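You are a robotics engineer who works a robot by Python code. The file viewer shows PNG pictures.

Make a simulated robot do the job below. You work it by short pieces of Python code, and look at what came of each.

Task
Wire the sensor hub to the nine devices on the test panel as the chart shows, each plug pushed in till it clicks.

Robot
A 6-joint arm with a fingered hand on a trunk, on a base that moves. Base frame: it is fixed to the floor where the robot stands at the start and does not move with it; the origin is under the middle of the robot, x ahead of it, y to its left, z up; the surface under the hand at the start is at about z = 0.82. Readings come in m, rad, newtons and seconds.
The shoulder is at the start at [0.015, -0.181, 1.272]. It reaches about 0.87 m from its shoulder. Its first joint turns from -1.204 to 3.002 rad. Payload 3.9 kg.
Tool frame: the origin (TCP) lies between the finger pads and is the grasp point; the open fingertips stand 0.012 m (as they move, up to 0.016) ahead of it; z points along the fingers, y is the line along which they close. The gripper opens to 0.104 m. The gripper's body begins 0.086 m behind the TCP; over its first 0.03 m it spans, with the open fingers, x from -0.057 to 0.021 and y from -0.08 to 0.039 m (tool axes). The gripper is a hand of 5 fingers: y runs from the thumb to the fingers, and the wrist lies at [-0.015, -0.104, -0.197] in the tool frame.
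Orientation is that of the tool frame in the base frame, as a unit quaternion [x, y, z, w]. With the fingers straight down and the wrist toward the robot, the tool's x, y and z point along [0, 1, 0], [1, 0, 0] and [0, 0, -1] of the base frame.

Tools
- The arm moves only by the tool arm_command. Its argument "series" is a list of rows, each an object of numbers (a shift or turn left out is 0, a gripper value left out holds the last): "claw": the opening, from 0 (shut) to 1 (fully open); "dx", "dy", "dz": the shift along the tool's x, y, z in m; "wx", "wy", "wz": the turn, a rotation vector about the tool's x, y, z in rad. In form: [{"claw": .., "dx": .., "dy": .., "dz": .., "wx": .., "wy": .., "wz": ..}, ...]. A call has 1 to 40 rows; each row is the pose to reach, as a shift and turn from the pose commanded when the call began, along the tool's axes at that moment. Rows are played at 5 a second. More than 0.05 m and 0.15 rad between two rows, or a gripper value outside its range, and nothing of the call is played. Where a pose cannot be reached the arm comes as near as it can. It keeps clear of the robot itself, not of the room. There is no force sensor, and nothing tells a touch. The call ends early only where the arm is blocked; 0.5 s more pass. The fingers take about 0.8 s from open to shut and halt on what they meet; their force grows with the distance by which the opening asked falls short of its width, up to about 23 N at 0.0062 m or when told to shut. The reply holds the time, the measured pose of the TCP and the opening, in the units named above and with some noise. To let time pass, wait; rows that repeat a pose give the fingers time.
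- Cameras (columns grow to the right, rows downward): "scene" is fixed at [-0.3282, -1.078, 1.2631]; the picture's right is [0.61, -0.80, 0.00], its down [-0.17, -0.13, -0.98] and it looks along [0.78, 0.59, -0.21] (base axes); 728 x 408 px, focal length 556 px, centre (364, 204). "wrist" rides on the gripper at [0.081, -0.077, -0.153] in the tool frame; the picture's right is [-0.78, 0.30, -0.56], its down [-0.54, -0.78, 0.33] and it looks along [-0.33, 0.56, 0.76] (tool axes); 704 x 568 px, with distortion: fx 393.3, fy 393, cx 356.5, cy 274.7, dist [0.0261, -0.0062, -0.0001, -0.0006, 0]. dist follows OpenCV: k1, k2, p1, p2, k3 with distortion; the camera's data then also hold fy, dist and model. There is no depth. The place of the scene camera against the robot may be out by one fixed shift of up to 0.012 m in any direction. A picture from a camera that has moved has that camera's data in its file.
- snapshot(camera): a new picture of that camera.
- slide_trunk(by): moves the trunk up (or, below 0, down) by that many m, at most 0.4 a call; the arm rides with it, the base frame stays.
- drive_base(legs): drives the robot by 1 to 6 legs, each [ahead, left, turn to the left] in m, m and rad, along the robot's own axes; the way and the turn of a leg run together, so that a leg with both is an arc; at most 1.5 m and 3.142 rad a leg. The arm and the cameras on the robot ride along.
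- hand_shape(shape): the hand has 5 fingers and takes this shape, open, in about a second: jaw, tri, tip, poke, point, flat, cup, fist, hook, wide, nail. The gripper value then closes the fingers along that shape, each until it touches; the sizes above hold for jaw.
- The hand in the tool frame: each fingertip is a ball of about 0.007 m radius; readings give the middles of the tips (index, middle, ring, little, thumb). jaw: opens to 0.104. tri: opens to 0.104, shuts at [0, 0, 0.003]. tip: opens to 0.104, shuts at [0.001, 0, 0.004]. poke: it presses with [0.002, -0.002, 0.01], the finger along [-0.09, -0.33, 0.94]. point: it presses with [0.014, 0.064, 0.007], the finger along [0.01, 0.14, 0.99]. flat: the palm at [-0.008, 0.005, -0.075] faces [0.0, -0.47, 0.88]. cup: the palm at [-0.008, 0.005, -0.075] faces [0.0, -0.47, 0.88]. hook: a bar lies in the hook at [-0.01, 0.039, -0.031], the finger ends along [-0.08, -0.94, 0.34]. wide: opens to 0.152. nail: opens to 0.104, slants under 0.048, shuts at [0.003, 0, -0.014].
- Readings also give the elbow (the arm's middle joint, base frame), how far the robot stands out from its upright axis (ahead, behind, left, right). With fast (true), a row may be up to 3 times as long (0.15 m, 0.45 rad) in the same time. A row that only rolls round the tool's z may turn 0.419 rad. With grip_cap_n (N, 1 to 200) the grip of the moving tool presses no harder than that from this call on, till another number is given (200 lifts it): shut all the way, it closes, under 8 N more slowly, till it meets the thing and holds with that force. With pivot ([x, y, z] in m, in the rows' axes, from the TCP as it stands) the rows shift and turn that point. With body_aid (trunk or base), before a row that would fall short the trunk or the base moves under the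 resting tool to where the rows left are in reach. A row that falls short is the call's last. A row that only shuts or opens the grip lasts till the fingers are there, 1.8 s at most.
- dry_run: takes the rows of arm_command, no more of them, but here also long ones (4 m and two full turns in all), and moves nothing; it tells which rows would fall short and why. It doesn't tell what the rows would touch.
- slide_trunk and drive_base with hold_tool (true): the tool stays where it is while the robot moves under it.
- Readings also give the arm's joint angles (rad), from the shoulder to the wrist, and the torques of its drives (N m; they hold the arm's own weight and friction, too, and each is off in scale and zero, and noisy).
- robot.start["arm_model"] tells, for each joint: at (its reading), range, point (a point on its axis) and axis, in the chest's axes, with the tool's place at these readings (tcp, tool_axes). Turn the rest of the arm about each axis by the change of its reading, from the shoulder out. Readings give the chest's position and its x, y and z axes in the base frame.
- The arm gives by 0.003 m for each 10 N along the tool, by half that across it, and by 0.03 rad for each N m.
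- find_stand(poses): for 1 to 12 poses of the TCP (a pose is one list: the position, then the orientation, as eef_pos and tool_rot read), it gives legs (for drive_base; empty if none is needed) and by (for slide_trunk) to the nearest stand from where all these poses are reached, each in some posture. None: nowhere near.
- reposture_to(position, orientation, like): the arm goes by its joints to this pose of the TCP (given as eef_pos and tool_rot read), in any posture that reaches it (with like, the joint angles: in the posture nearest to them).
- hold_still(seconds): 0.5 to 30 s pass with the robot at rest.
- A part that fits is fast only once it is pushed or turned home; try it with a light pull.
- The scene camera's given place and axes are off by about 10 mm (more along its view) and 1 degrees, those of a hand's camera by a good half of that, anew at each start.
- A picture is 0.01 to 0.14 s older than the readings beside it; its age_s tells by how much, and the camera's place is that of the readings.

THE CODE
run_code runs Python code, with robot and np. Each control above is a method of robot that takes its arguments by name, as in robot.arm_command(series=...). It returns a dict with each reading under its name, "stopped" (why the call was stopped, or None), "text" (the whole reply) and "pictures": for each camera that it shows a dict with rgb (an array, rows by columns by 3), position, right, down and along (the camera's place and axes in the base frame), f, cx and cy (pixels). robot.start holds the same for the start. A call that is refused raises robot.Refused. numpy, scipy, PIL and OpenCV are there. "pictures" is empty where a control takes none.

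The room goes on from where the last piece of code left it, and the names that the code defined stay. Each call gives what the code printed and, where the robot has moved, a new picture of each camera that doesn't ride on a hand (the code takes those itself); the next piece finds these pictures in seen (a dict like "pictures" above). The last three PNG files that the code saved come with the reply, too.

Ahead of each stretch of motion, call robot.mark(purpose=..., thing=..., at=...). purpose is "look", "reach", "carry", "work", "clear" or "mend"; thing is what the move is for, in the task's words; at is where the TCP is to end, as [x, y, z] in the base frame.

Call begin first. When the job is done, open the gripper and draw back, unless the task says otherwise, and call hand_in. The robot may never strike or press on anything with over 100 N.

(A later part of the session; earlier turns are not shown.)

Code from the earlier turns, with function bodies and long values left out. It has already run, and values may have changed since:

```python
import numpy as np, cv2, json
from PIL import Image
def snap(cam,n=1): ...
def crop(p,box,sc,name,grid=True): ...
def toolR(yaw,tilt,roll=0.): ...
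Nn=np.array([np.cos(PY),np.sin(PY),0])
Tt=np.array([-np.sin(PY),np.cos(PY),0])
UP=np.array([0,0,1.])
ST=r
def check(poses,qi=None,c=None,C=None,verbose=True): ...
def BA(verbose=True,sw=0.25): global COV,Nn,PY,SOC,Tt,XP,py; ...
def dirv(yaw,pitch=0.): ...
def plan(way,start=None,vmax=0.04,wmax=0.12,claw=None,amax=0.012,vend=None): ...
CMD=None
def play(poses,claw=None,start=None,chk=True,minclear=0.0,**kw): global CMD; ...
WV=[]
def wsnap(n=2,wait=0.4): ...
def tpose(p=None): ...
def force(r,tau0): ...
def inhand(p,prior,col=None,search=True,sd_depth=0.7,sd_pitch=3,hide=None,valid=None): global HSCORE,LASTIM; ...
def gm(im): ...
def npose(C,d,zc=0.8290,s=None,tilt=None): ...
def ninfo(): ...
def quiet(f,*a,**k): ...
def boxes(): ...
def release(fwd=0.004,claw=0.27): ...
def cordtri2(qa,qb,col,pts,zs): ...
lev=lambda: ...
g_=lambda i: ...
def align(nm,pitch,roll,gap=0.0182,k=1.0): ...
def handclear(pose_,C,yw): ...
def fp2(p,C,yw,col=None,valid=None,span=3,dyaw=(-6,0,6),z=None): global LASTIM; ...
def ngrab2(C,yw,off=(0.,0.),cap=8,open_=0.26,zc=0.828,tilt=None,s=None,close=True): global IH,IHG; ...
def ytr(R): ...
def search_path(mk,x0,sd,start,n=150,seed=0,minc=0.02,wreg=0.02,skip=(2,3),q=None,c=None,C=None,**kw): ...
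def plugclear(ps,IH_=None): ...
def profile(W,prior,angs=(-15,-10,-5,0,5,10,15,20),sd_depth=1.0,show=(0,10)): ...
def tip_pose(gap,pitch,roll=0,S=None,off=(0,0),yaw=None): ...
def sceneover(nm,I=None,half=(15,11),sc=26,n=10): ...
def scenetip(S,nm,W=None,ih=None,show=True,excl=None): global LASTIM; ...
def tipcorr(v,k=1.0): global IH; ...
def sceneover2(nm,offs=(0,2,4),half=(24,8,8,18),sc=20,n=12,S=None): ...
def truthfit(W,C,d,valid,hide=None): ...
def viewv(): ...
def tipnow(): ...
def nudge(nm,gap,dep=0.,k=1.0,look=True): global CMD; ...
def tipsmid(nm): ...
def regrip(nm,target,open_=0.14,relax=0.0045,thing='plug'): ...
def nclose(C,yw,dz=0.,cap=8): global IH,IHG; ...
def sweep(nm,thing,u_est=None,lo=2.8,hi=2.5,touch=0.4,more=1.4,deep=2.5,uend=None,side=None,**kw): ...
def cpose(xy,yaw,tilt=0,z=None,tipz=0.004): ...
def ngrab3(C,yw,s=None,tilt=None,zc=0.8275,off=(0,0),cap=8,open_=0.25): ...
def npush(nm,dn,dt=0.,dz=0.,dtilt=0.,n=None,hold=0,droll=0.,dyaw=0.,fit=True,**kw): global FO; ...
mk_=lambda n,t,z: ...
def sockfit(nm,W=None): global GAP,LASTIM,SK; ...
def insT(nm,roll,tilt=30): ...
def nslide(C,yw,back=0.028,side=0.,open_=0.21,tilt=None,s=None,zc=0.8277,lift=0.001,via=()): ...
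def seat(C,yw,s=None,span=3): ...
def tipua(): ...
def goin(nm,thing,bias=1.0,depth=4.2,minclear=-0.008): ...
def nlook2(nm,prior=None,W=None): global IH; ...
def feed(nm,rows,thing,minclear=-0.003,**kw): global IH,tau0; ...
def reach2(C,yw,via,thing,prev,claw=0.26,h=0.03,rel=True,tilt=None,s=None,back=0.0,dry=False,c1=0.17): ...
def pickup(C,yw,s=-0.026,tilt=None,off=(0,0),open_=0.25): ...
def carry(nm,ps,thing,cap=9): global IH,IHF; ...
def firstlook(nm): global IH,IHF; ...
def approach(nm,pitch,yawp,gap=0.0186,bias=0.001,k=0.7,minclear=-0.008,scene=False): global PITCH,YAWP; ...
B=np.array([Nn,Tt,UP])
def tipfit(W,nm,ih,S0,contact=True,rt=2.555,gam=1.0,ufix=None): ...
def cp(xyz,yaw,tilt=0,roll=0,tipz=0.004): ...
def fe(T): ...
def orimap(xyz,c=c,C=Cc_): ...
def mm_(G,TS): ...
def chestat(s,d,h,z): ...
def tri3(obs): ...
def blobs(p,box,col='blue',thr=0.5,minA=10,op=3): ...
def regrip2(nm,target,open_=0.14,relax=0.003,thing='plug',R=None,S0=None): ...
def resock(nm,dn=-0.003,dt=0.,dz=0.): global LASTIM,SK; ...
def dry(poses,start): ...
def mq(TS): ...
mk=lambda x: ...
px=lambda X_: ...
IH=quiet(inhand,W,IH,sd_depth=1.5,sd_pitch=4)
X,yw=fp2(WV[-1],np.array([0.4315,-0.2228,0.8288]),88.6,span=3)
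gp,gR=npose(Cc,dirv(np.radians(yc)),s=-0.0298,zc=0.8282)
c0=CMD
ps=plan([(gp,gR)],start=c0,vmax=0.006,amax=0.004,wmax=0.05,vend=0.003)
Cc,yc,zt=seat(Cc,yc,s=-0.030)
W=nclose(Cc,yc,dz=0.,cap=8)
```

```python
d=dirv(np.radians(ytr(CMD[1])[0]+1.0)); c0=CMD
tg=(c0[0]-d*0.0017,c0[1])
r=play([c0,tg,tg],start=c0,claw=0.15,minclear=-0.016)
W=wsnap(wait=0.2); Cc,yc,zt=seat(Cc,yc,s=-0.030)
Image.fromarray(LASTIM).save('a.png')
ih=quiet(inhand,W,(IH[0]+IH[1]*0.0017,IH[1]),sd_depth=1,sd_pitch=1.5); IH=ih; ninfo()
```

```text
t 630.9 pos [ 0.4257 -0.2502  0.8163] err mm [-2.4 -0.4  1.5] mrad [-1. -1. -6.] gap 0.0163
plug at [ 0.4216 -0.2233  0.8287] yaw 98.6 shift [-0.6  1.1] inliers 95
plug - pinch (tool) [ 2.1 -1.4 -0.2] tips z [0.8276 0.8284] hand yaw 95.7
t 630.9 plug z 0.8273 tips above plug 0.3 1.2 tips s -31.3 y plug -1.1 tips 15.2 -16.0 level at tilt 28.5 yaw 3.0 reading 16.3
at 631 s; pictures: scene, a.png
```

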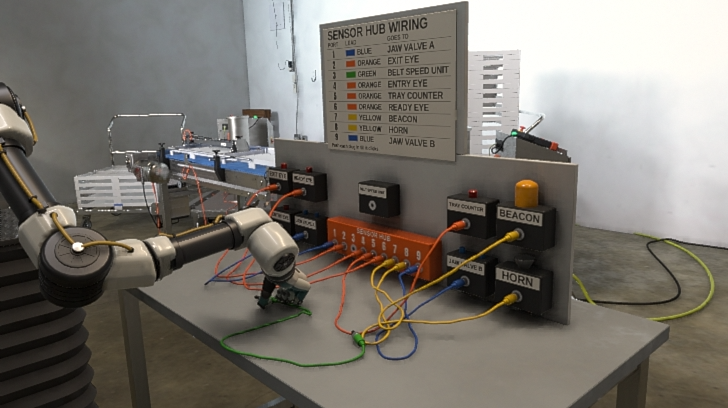

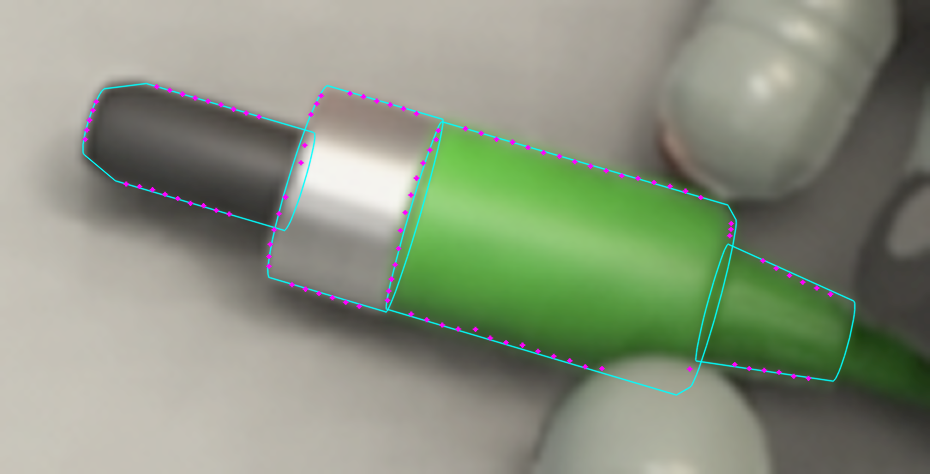

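```python
W=nclose(Cc,yc,dz=0.,cap=8)
Image.fromarray(LASTIM).save('a.png')
```

```text
tcp off [-1.   0.3 -0.6]
t 632.0 plug z 0.8274 tips above plug -0.3 1.6 tips s -30.5 y plug -0.7 tips 12.6 -12.3 level at tilt 28.3 yaw 2.7 reading 10.5
score 75
at 632 s; pictures: scene, a.png
```

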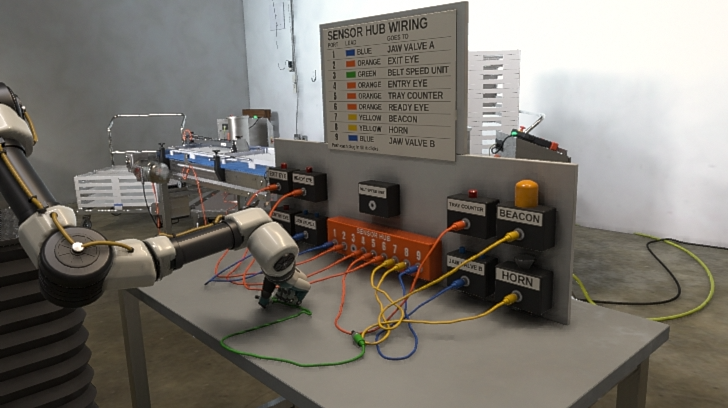

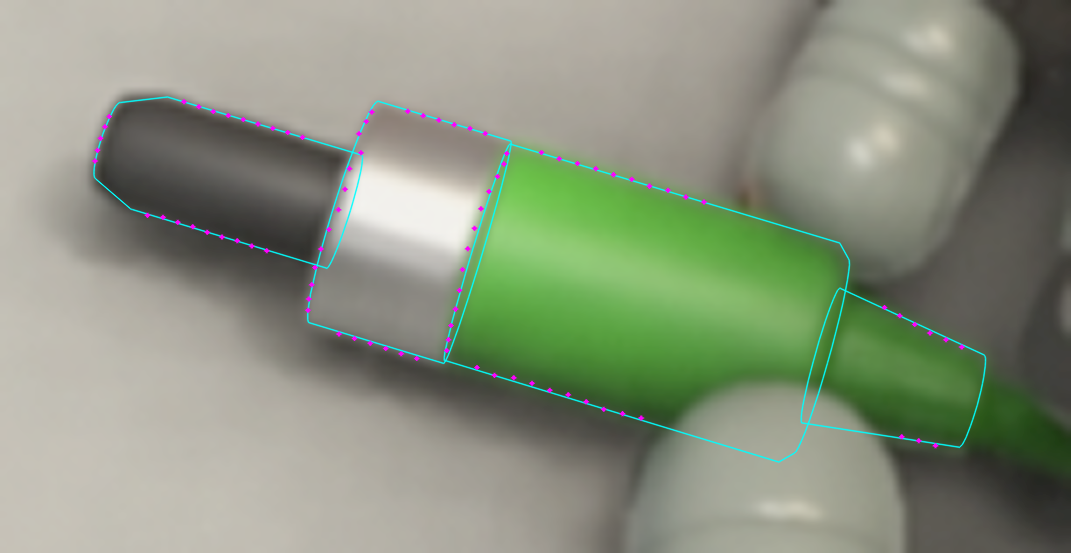

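```python
nm='p3'; SK=SOC[nm].copy(); ROLL=2; PITCH=-3; YAWP=0
pre=tip_pose(0.036,PITCH,ROLL); print(pre[0],ytr(pre[1]),Nn,Tt)
def mk(x):
    return [(CMD[0]+UP*0.02+np.array([0.002,-0.004,0]),CMD[1]),
            (np.array([x[0],x[1],x[2]]),toolR(x[3],x[4],x[5])),
            (np.array([x[6],x[7],x[8]]),toolR(x[9],x[10],x[11])),
            (pre[0]-Nn*0.03+UP*0.02,pre[1]),pre]
x0=[0.47,-0.27,0.882,72,28,10, 0.55,-0.245,0.889,32,27,10]
sd=[0.015,0.015,0.002,5,2,4,0.01,0.01,0.002,5,2,4]
ps,x=search_path(mk,x0,sd,CMD,n=120,minc=0.015,skip=(4,4),vmax=0.028,wmax=0.125,amax=0.007,vend=0.006)
for p,R in ps: print(p.round(3),ytr(R).round(0))
```

```text
[ 0.6446 -0.2422  0.8596] [-13.1874  25.236    1.9986] [ 0.9834 -0.1812  0.    ] [ 0.1812  0.9834 -0.    ]
cost 0.45 [ 0.471 -0.27   0.882 72.    28.     9.807  0.55  -0.245  0.889 31.984 27.    10.   ] 21 rows
{'err': 0.0, 'margin': 0.36, 'sv': 0.086, 'jump': 0.18, 'clear': (-0.0, 'table', 4, 0), 'q': array([ 0.79, -0.03,  0.  ,  0.86, -0.7 , -1.31,  1.89])}
[ 0.429 -0.251  0.822] [96. 29.  0.]
[ 0.431 -0.254  0.834] [96. 29.  0.]
[ 0.439 -0.257  0.845] [91. 29.  2.]
[ 0.45  -0.262  0.858] [84. 29.  5.]
[ 0.462 -0.266  0.87 ] [78. 29.  7.]
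[ 0.474 -0.267  0.879] [71. 28.  9.]
[ 0.487 -0.265  0.883] [64. 28. 10.]
[ 0.501 -0.26   0.885] [57. 28. 10.]
[ 0.515 -0.256  0.886] [50. 27. 10.]
[ 0.529 -0.252  0.887] [42. 27. 10.]
[ 0.542 -0.248  0.888] [35. 27. 10.]
[ 0.554 -0.245  0.888] [28. 26.  9.]
[ 0.565 -0.243  0.887] [21. 26.  8.]
[ 0.576 -0.242  0.885] [14. 26.  7.]
[ 0.586 -0.24   0.884] [ 7. 25.  6.]
[ 0.596 -0.239  0.882] [-0. 25.  4.]
[ 0.606 -0.238  0.881] [-7. 25.  3.]
[ 0.617 -0.237  0.878] [-12.  25.   2.]
[ 0.63  -0.239  0.87 ] [-13.  25.   2.]
[ 0.64  -0.241  0.863] [-13.  25.   2.]
[ 0.645 -0.242  0.86 ] [-13.  25.   2.]
at 632 s; pictures: none, as the robot has not moved
```

```python
W=carry(nm,ps,'green lead to port 3',cap=10); ninfo()
```

```text
t 636.8 pos [ 0.6416 -0.2416  0.8626] err mm [-3.   0.6  3. ] mrad [-1. -0. -5.] gap 0.0091
t 636.8 plug z 0.8756 tips above plug -0.1 0.8 tips s -30.7 y plug -1.1 tips 10.8 -12.3 level at tilt 26.0 yaw 1.7 reading 9.1
rings ['p3'] score 78 socket - model [-0.6 -1.   0.3]
collar (n,t,z) mm [-36.54  -0.6    4.38] tip [-20.55  -0.99   4.19] yaw,pitch deg [-1.4  -0.67]
-6 [ 0.5 -0.   1.3  0.1] level tilt 20.6 yaw 4.3 score 68.4 {0: -0.05, 1: 0.08, 2: -0.08, 3: 0.07, 4: 0.17, 5: -0.22, 6: 0.22, 7: -0.44, 8: -1.24, 10: -0.19, 12: 0.57}
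-3 [ 0.2 -0.   1.3  0. ] level tilt 23.3 yaw 3.0 score 75.1 {0: 0.03, 1: 0.0, 2: -0.02, 3: -0.03, 4: 0.18, 5: -0.22, 6: 0.05, 7: -0.08, 8: -0.44, 10: -0.09, 12: 0.36}
0 [-0. -0. -0.  0.] level tilt 26.0 yaw 1.7 score 78.4 {0: 0.04, 1: -0.04, 2: -0.01, 3: 0.01, 4: 0.16, 5: -0.12, 6: -0.18, 7: 0.24, 8: 0.0, 10: -0.2, 12: 0.03}
3 [-0.2  0.  -1.4 -0. ] level tilt 28.7 yaw 0.4 score 74.6 {0: 0.05, 1: -0.07, 2: -0.03, 3: 0.03, 4: 0.08, 5: -0.02, 6: -0.34, 7: 0.52, 8: 0.57, 10: -0.23, 12: -0.06}
6 [-0.4  0.  -1.3 -0.1] level tilt 31.4 yaw -1.0 score 67.5 {0: 0.12, 1: -0.21, 2: 0.07, 3: -0.05, 4: 0.15, 5: -0.03, 6: -0.4, 7: 0.74, 10: -0.09, 12: 0.05}
t 636.8 plug z 0.8756 tips above plug -0.1 0.8 tips s -30.7 y plug -1.1 tips 10.8 -12.3 level at tilt 26.0 yaw 1.7 reading 9.1
at 637 s; pictures: scene, a.png, w.png
```

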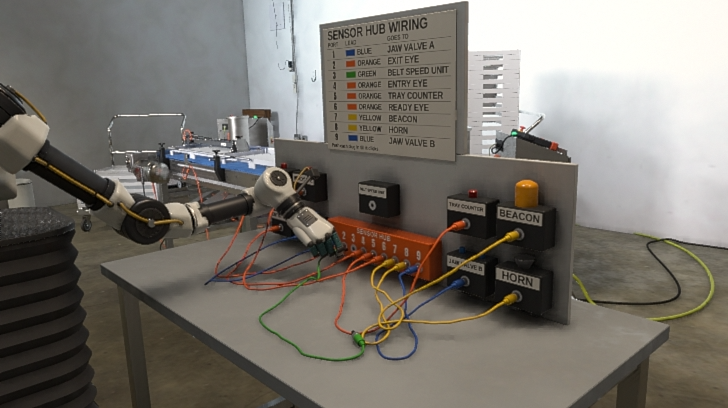

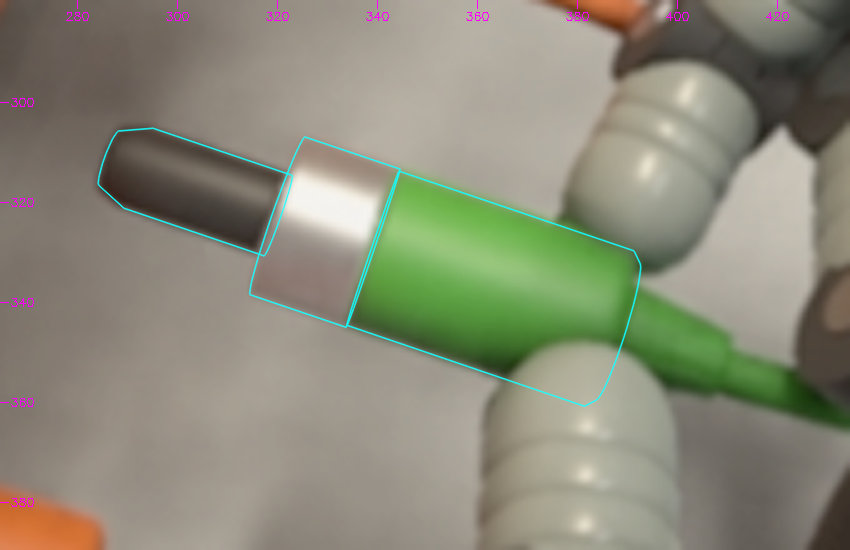

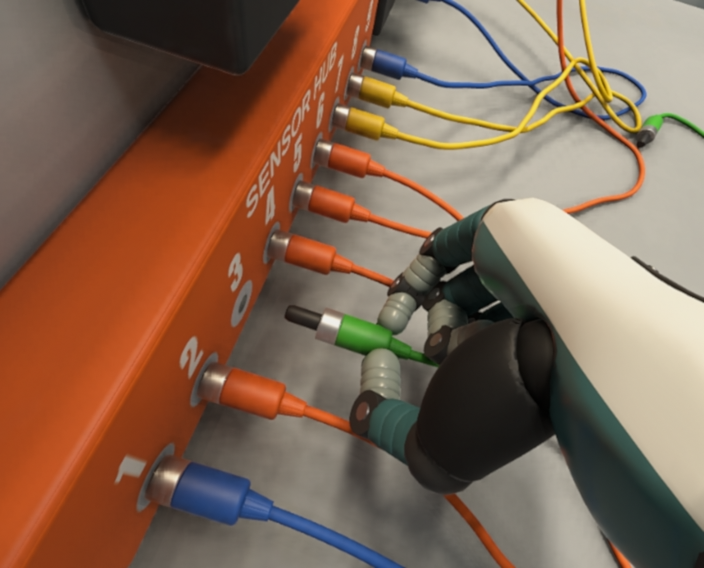

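```python
robot.mark(purpose='carry',thing='green lead to port 3',at=tip_pose(0.019,-2,ROLL)[0].tolist())
approach(nm,-2,0.5,gap=0.019,bias=0,k=0.5)
S=snap('scene',12); o=scenetip(S,nm); Image.fromarray(LASTIM).save('s.png'); ninfo()
Image.fromarray(WV[-1]['rgb']).save('w.png')
```

```text
pose err [-0.3  0.1 -1.2] hand [-11.9  24.3   1.8]
t 638.2 plug z 0.8711 tips above plug -0.1 0.8 tips s -30.7 y plug -1.1 tips 10.8 -12.3 level at tilt 26.0 yaw 1.7 reading 9.1
rings ['p3'] score 69 socket - model [-0.6  0.6 -0.4]
collar (n,t,z) mm [-19.28  -1.85   0.18] tip [-3.29 -1.78 -0.29] yaw,pitch deg [ 0.27 -1.69]
tip n -3.3 u -1.0 a -1.5; grip u 0.1 a -2.2 u [0.4  0.91]
scene: ring px [-0.41  0.07] pin farther from hand cam by 5.25 +- 1.27 mm, blur 1.37 rms 6.8 -> tip (n,t,z) [-3.42 -3.9  -5.09]
t 638.2 plug z 0.8711 tips above plug -0.1 0.8 tips s -30.7 y plug -1.1 tips 10.8 -12.3 level at tilt 26.0 yaw 1.7 reading 9.1
at 638 s; pictures: scene, a.png, s.png, w.png
```

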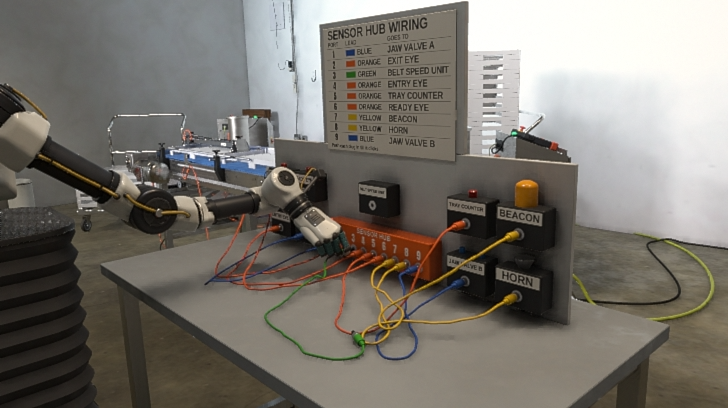

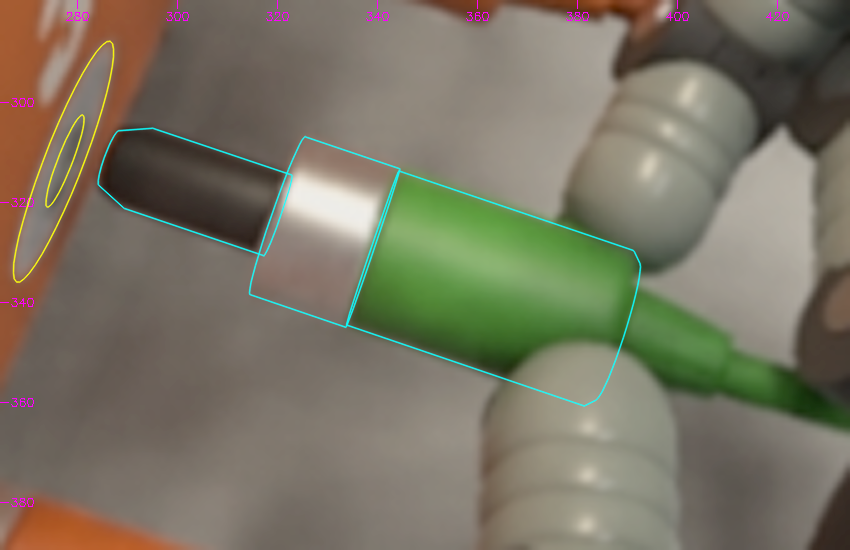

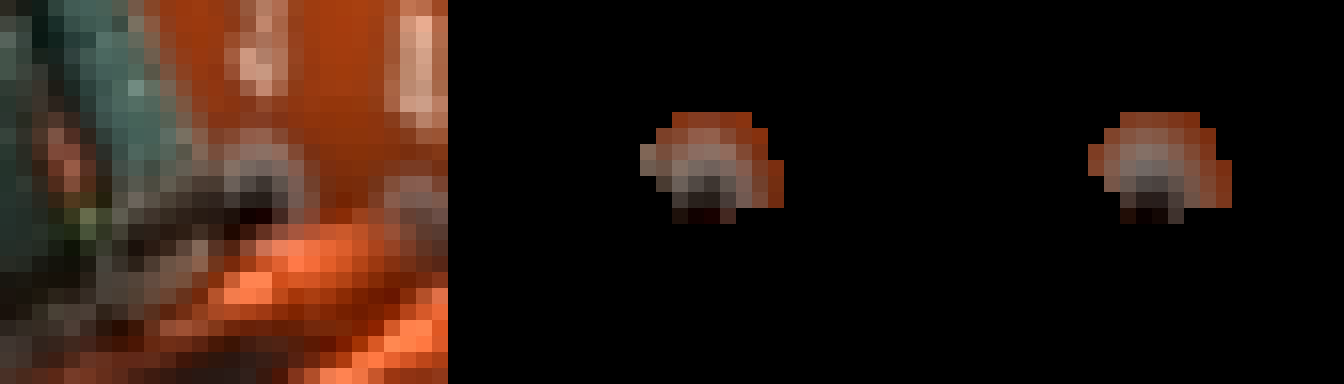

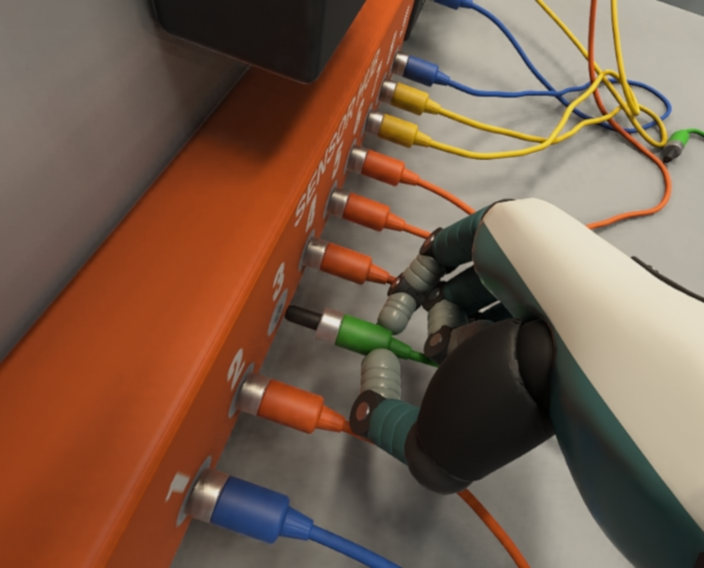

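```python
Image.fromarray(sceneover2(nm,offs=(-2,0,2,4))).save('s.png')
W=WV[-1]; Image.fromarray((255*(crop(W,(255,280,345,360),10,None)/255.)**0.7).astype(np.uint8)).save('a.png')
```

```text
at 638 s; pictures: s.png, a.png
```

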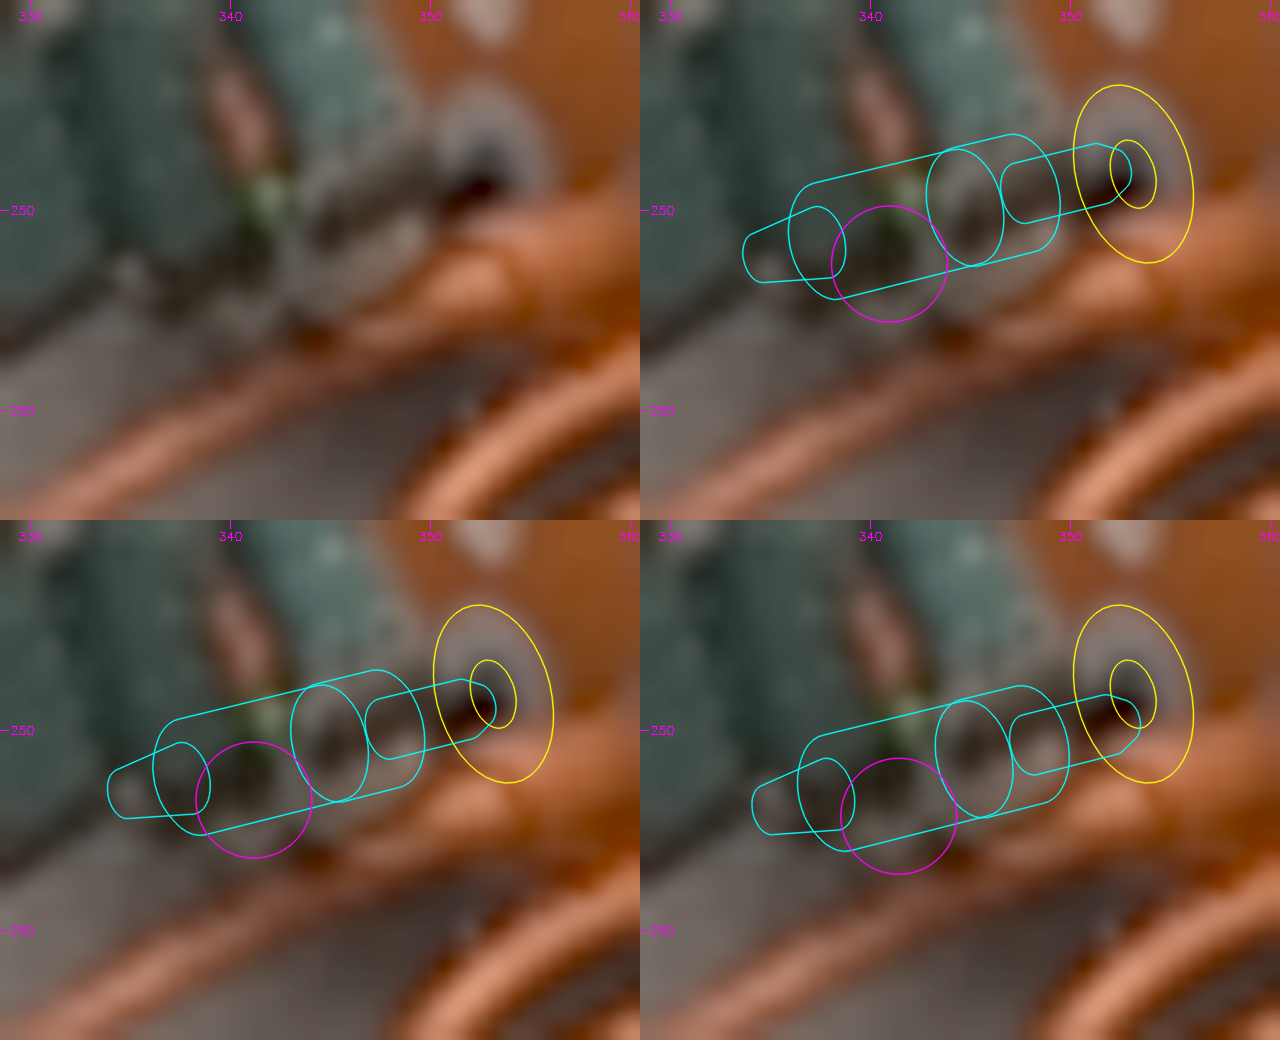

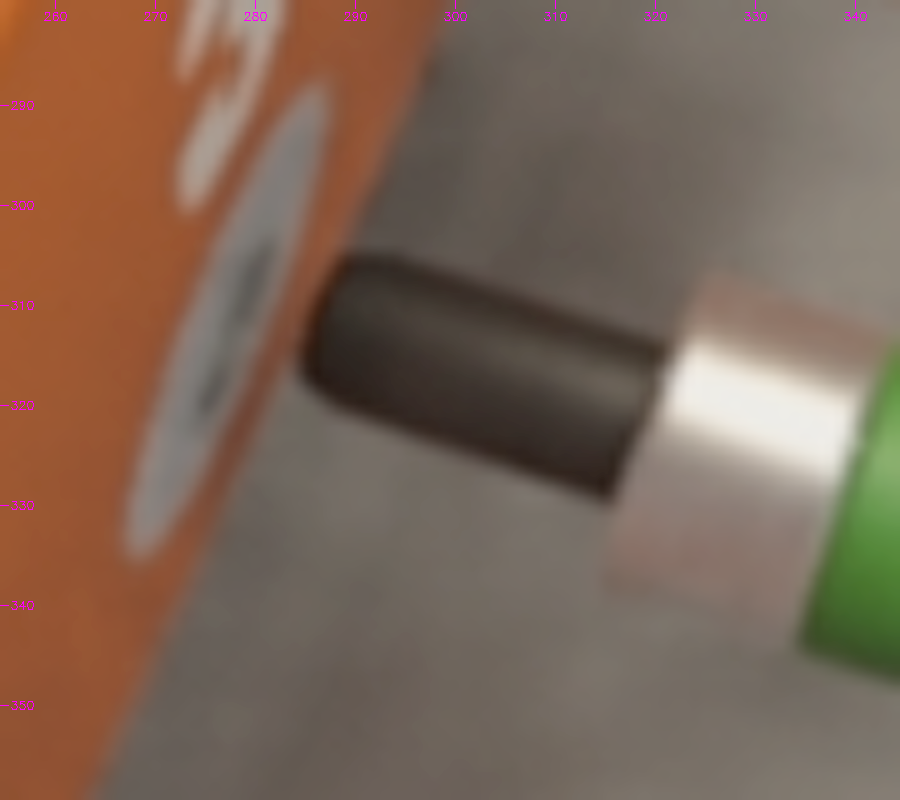

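```python
t=goin(nm,'green plug into port 3',bias=-0.6,depth=4.6); ninfo()
Image.fromarray(WV[-1]['rgb']).save('w.png')
```

```text
tip n -3.3 u -1.0 a -1.5; grip u 0.1 a -2.2 u [0.4  0.91]
force [ 1.9  0.5 -0.6] pose err [-0.4 -0.3  1. ] clear (-0.004, 'boot p4', 9, 0)
t 639.7 plug z 0.8714 tips above plug 0.0 2.0 tips s -31.0 y plug -1.0 tips 10.8 -12.7 level at tilt 25.2 yaw 1.3 reading 9.1
rings [] score 67 socket - model [-0.6  0.6 -0.4]
collar (n,t,z) mm [-11.97  -0.75   0.82] tip [ 4.03 -0.75  0.56] yaw,pitch deg [ 0.01 -0.93]
tip n 4.0 u 0.2 a -0.9; grip u 0.8 a -1.2 u [0.4  0.91]
t 639.7 plug z 0.8714 tips above plug 0.0 2.0 tips s -31.0 y plug -1.0 tips 10.8 -12.7 level at tilt 25.2 yaw 1.3 reading 9.1
at 640 s; pictures: scene, a.png, w.png
```

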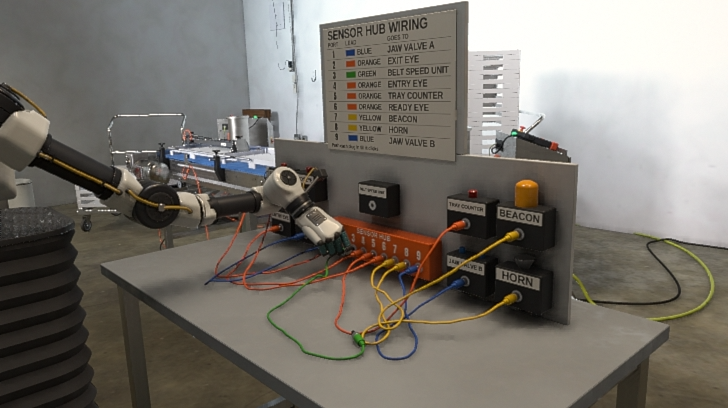

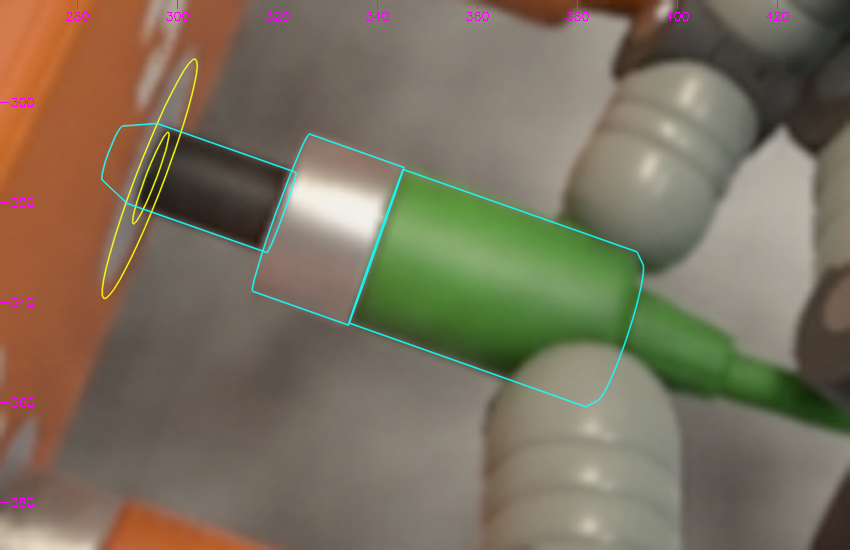

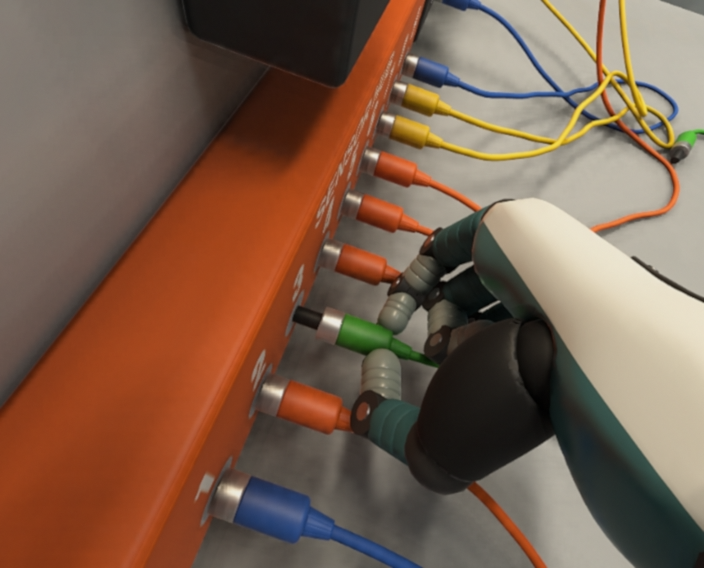

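```python
x=npush(nm,0.0068,0.0003,0.0,dtilt=0.5,n=3,claw=0,grip_cap_n=12)
Image.fromarray(LASTIM).save('a.png'); Image.fromarray(WV[-1]['rgb']).save('w.png'); print(np.array(ST['fingertips'])[[0,4]].round(4),ST['finger_gap'])
```

```text
t 640.6 force [ 6.6 -0.9 -4.5] pose err [-0.3 -0.9  2.2] clear (-0.005, 'boot p4', 9, 0)
gap 5.4 (colour 5.8) slant 0.8 (nose toward t 0.92 z -0.40) side -1.1 tips mid (n,t,z) [-35.8  -1.1   2.6] rings 0
[[ 0.0044  0.0107 -0.014 ]
 [ 0.0018 -0.0122 -0.0146]] 0.009
at 641 s; pictures: scene, a.png, w.png
```

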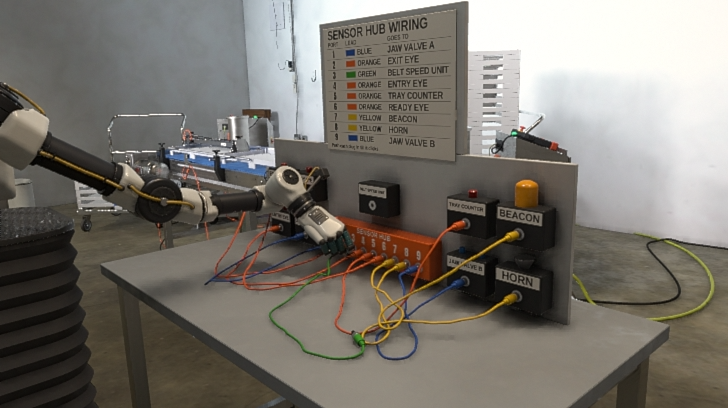

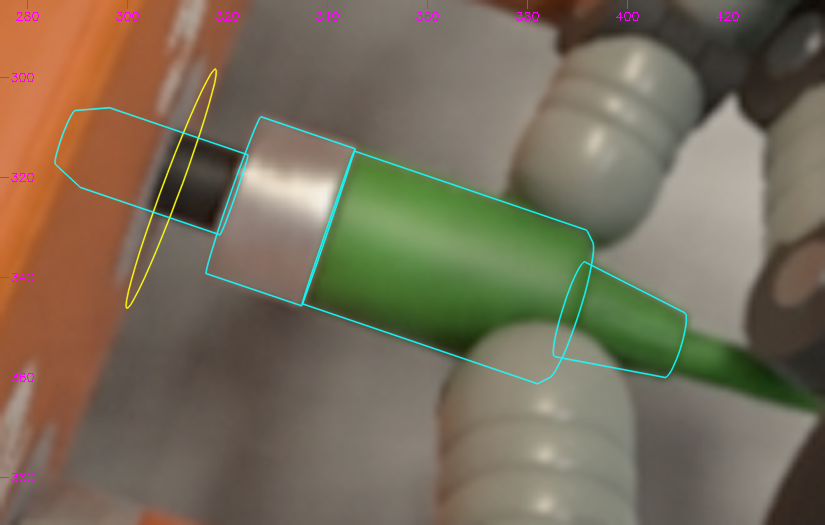

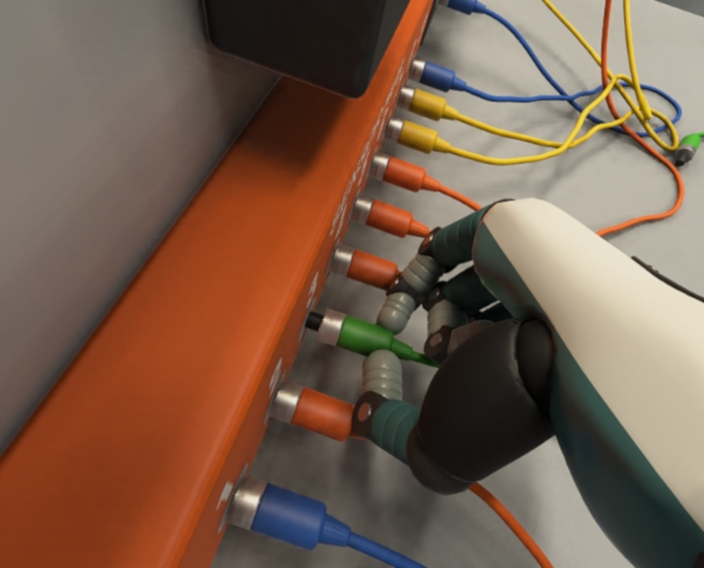

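```python
x=regrip2(nm,(-46.0,-0.8,-1.0),open_=0.13,relax=0.002,thing='green plug in port 3')
Image.fromarray(LASTIM).save('a.png'); Image.fromarray(WV[-1]['rgb']).save('w.png'); print(np.array(ST['fingertips'])[[0,4]].round(4),ST['finger_gap'])
```

```text
shift [-7.6 -0.6 -1.8] (-0.002, 'boot p4', 9, 0)
Traceback (most recent call last):
  File "code432", line 1, in <module>
    x=regrip2(nm,(-46.0,-0.8,-1.0),open_=0.13,relax=0.002,thing='green plug in port 3')
  File "code360", line 4, in regrip2
    quiet(play,[a,((a[0]+tg[0])/2,a[1]),tg],start=c0,claw=[open_]*3,minclear=-0.004); wsnap(wait=0.2); print('pose err',(B@(tpose()[0]-CMD[0])*1e3).round(1)); return sockfit(nm)
    ~~~~~^^^^^^^^^^^^^^^^^^^^^^^^^^^^^^^^^^^^^^^^^^^^^^^^^^^^^^^^^^^^^^^^^^^^^^^^^^^
  File "code162", line 6, in quiet
    with contextlib.redirect_stdout(buf): return f(*a,**k)
                                                 ~^^^^^^^^
  File "code17", line 37, in play
    if o['err']>0.002 or o['clear'][0]<minclear or o['margin']<0.03 or o['jump']>0.6: print('NOT PLAYED',o); raise RuntimeError('path')
                                                                                                             ^^^^^^^^^^^^^^^^^^^^^^^^^^
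RuntimeError: path
at 641 s; pictures: none, as the robot has not moved
```

```python
def regrip3(nm,target,open_=0.14,relax=0.003,thing='plug',R=None,S0=None,minclear=-0.007):
    c0=CMD; R=c0[1] if R is None else R; S0=SK if S0 is None else S0; a=(c0[0]-Nn*relax,c0[1]); tg=(S0+B.T@np.array(target)*1e-3-R@np.array([0.0025,-0.0008,-0.015]),R); print('shift',(B@(tg[0]-a[0])*1e3).round(1),check([tg],verbose=False)['clear'])
    robot.mark(purpose='work',thing=thing,at=tg[0].tolist())
    quiet(play,[(c0[0]-Nn*relax*0.4,c0[1]),a,((a[0]+tg[0])/2,a[1]),tg],start=c0,claw=[open_]*4,minclear=minclear); wsnap(wait=0.2); print('pose err',(B@(tpose()[0]-CMD[0])*1e3).round(1)); return sockfit(nm)
x=regrip3(nm,(-46.0,-0.8,-1.0),open_=0.13,relax=0.002,thing='green plug in port 3')
Image.fromarray(LASTIM).save('a.png'); Image.fromarray(WV[-1]['rgb']).save('w.png'); print(np.array(ST['fingertips'])[[0,4]].round(4),ST['finger_gap'])
```

```text
shift [-7.6 -0.6 -1.8] (-0.002, 'boot p4', 9, 0)
pose err [ 0.4 -0.4  1.9]
gap 7.0 (colour 7.3) slant -0.5 (nose toward t 0.92 z -0.40) side -1.1 tips mid (n,t,z) [-44.7  -0.7   0.9] rings 0
[[ 0.0029  0.0122 -0.0143]
 [ 0.0035 -0.0149 -0.015 ]] 0.0141
at 642 s; pictures: scene, a.png, w.png
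```

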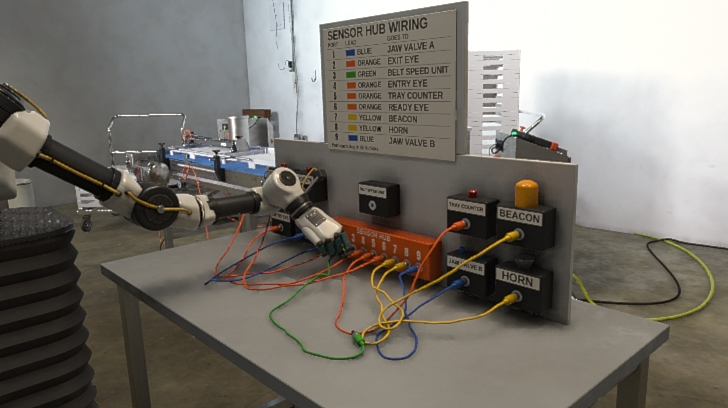

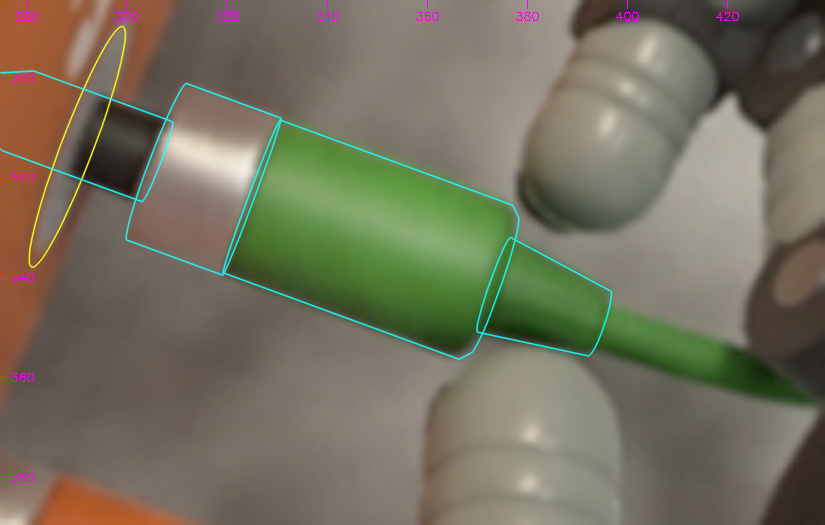

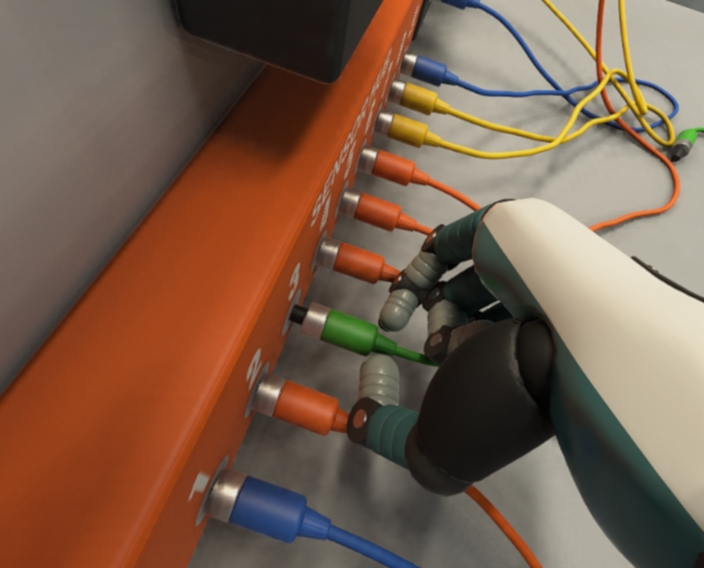

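```python
c0=CMD; a=(c0[0]-Nn*0.0015-UP*0.0007,c0[1])
robot.mark(purpose='work',thing='green plug in port 3',at=(c0[0]+Nn*0.008).tolist())
tau0=ST['joint torques']
ps=[a,a,a,(a[0]+Nn*0.002,a[1]),(a[0]+Nn*0.004,a[1]),(a[0]+Nn*0.0062,a[1])]
r=quiet(play,ps,start=c0,claw=[0.13,0.06,0.025,0.025,0.025,0.025],minclear=-0.01,grip_cap_n=14); W=wsnap(wait=0.2)
print(force(r,tau0),'pose err',(B@(tpose()[0]-CMD[0])*1e3).round(1)); x=sockfit(nm)
Image.fromarray(LASTIM).save('a.png'); Image.fromarray(WV[-1]['rgb']).save('w.png'); print(np.array(ST['fingertips'])[[0,4]].round(4),ST['finger_gap'])
```

```text
[15.5 -1.2 -1.8] pose err [-5.4 -0.2  0.3]
gap 6.3 (colour 6.6) slant 0.2 (nose toward t 0.92 z -0.40) side -0.3 tips mid (n,t,z) [-45.4  -1.8  -1.1] rings 0
[[ 0.0046  0.0097 -0.0137]
 [ 0.0028 -0.0098 -0.0159]] 0.0057
at 644 s; pictures: scene, a.png, w.png
```

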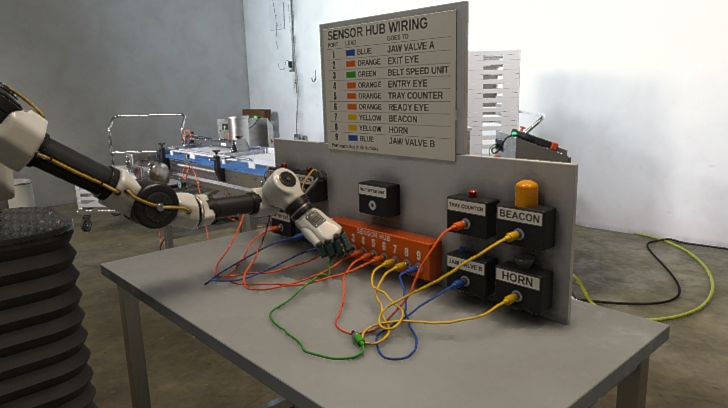

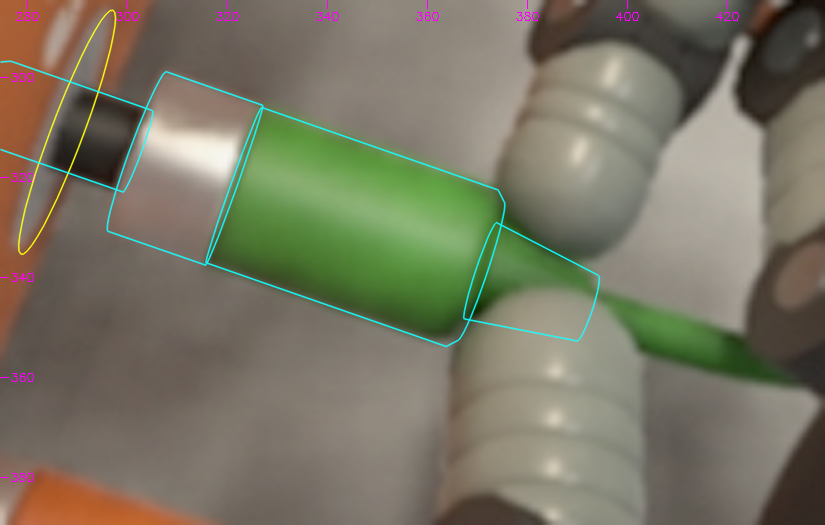

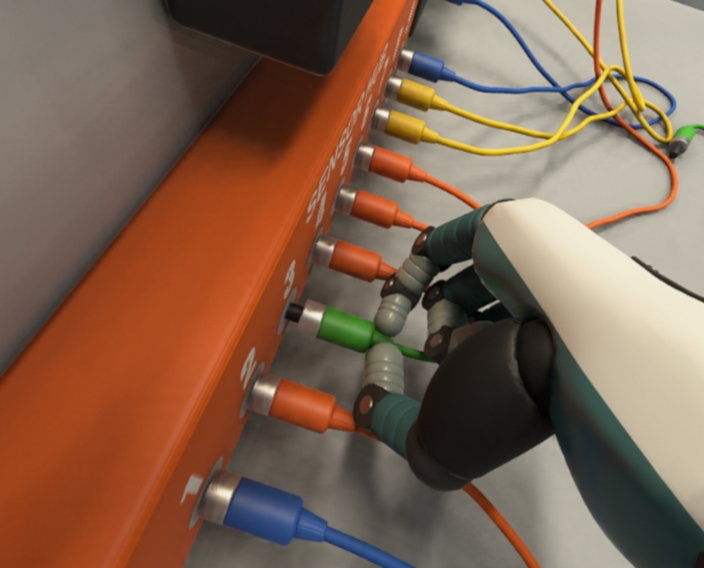

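```python
x=npush(nm,0.008,0.0004,0.0005,n=4,claw=0.025,grip_cap_n=24)
Image.fromarray(LASTIM).save('a.png'); Image.fromarray(WV[-1]['rgb']).save('w.png'); print(np.array(ST['fingertips'])[[0,4]].round(4),ST['finger_gap'])
```

```text
t 645.5 force [21.4  0.8 -3. ] pose err [-6.6 -2.4  1.2] clear (-0.008, 'boot p4', 9, 0)
gap -0.3 (colour 0.3) slant 1.0 (nose toward t 0.92 z -0.39) side -1.6 tips mid (n,t,z) [-39.4  -3.2   0.9] rings 0
[[ 0.0046  0.0091 -0.0152]
 [ 0.002  -0.0099 -0.0161]] 0.0054
at 645 s; pictures: scene, a.png, w.png
```

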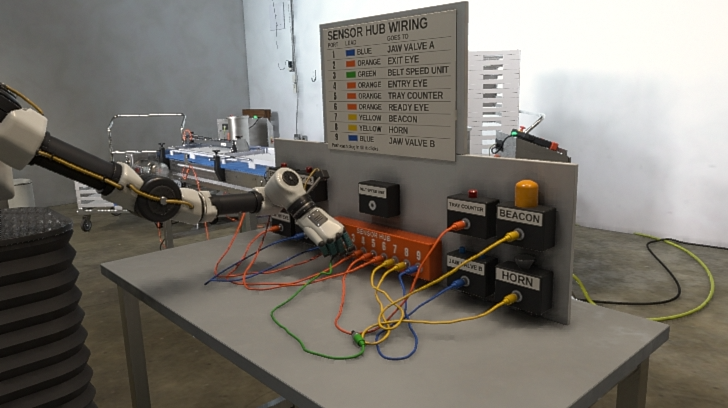

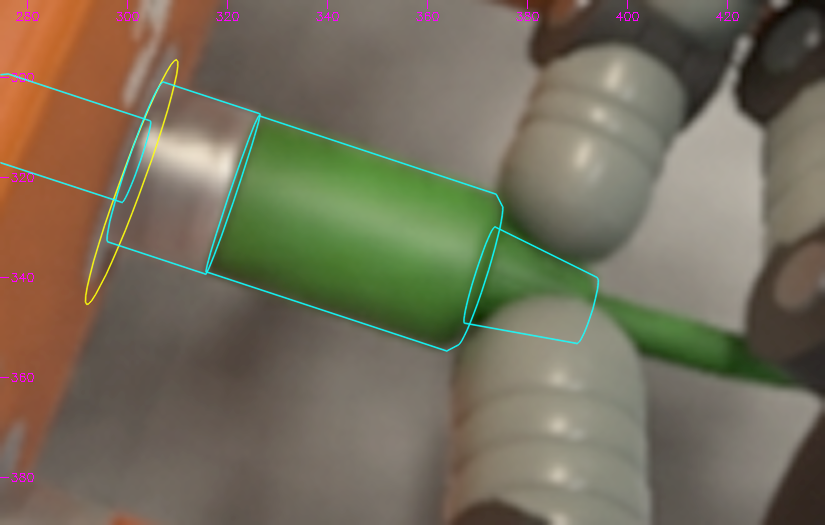

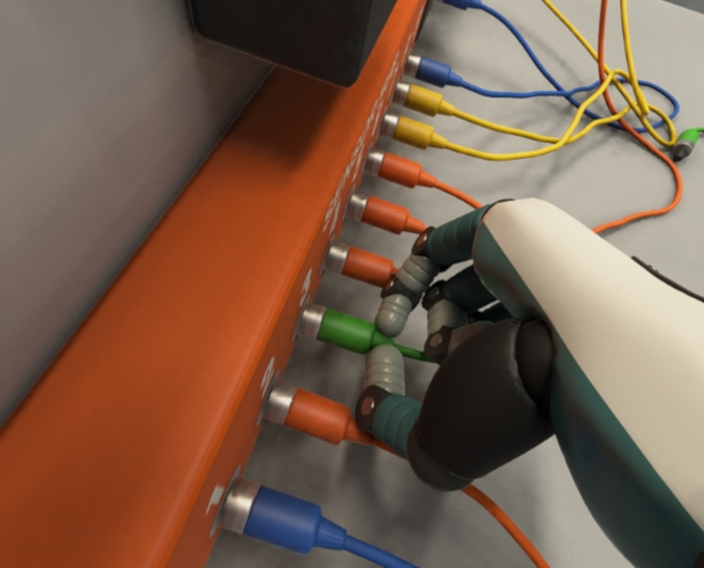

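```python
x=npush(nm,-0.0108,0.0,0.0,n=3,claw=0,grip_cap_n=16)
Image.fromarray(LASTIM).save('a.png'); W=WV[-1]; Image.fromarray((255*(crop(W,(255,280,385,370),8,None)/255.)**0.7).astype(np.uint8)).save('b.png'); print(np.array(ST['fingertips'])[[0,4]].round(4),ST['finger_gap'])
```

```text
t 646.4 force [3.1 3.8 1.4] pose err [ 0.3 -1.   1.2] clear (-0.004, 'boot p4', 9, 0)
gap 0.0 (colour 0.6) slant -0.2 (nose toward t 0.92 z -0.40) side -0.7 tips mid (n,t,z) [-40.7  -1.3   0.8] rings 0
[[ 0.0082  0.0082 -0.0141]
 [ 0.0029 -0.0101 -0.0147]] 0.0036
at 646 s; pictures: scene, a.png, b.png
```

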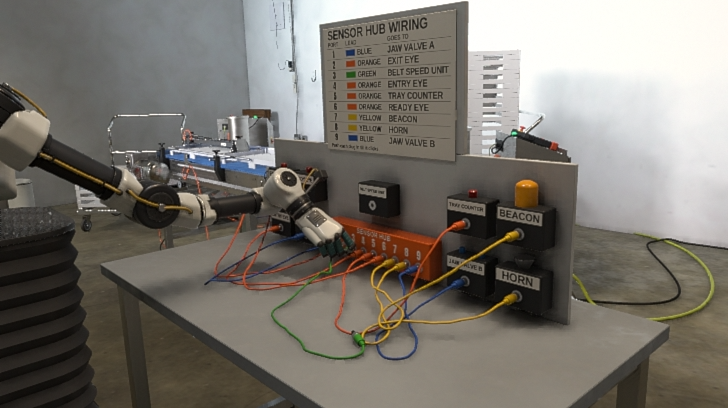

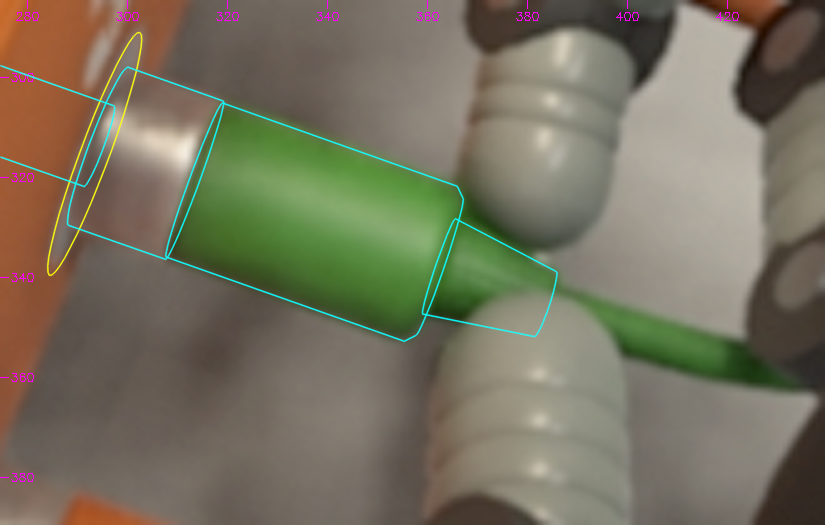

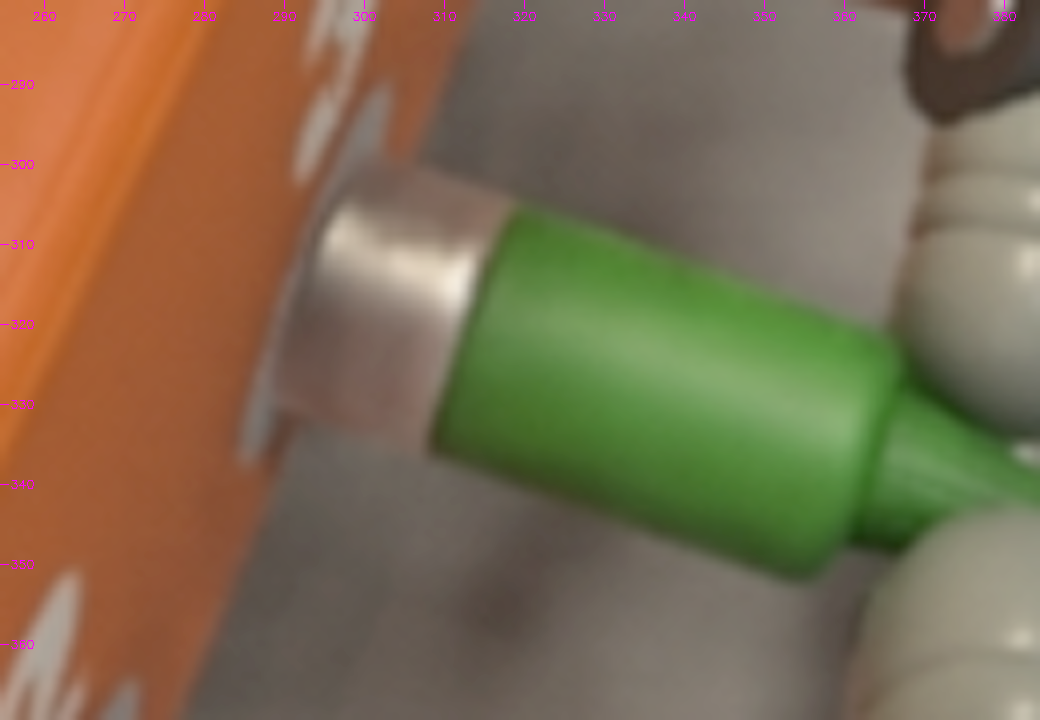

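```python
x=npush(nm,-0.0025,0.0,0.0,n=2,claw=0,grip_cap_n=16)
Image.fromarray(LASTIM).save('a.png'); print(np.array(ST['fingertips'])[[0,4]].round(4),ST['finger_gap'])
```

```text
t 647.0 force [-1.5  1.6  0.2] pose err [ 2.3 -0.1  1.2] clear (-0.004, 'boot p4', 9, 0)
gap 0.1 (colour 0.6) slant -0.1 (nose toward t 0.91 z -0.40) side -0.1 tips mid (n,t,z) [-40.3   0.1   1.1] rings 0
[[ 0.0091  0.0072 -0.0133]
 [ 0.0038 -0.0103 -0.0153]] 0.0033
at 647 s; pictures: scene, a.png
```

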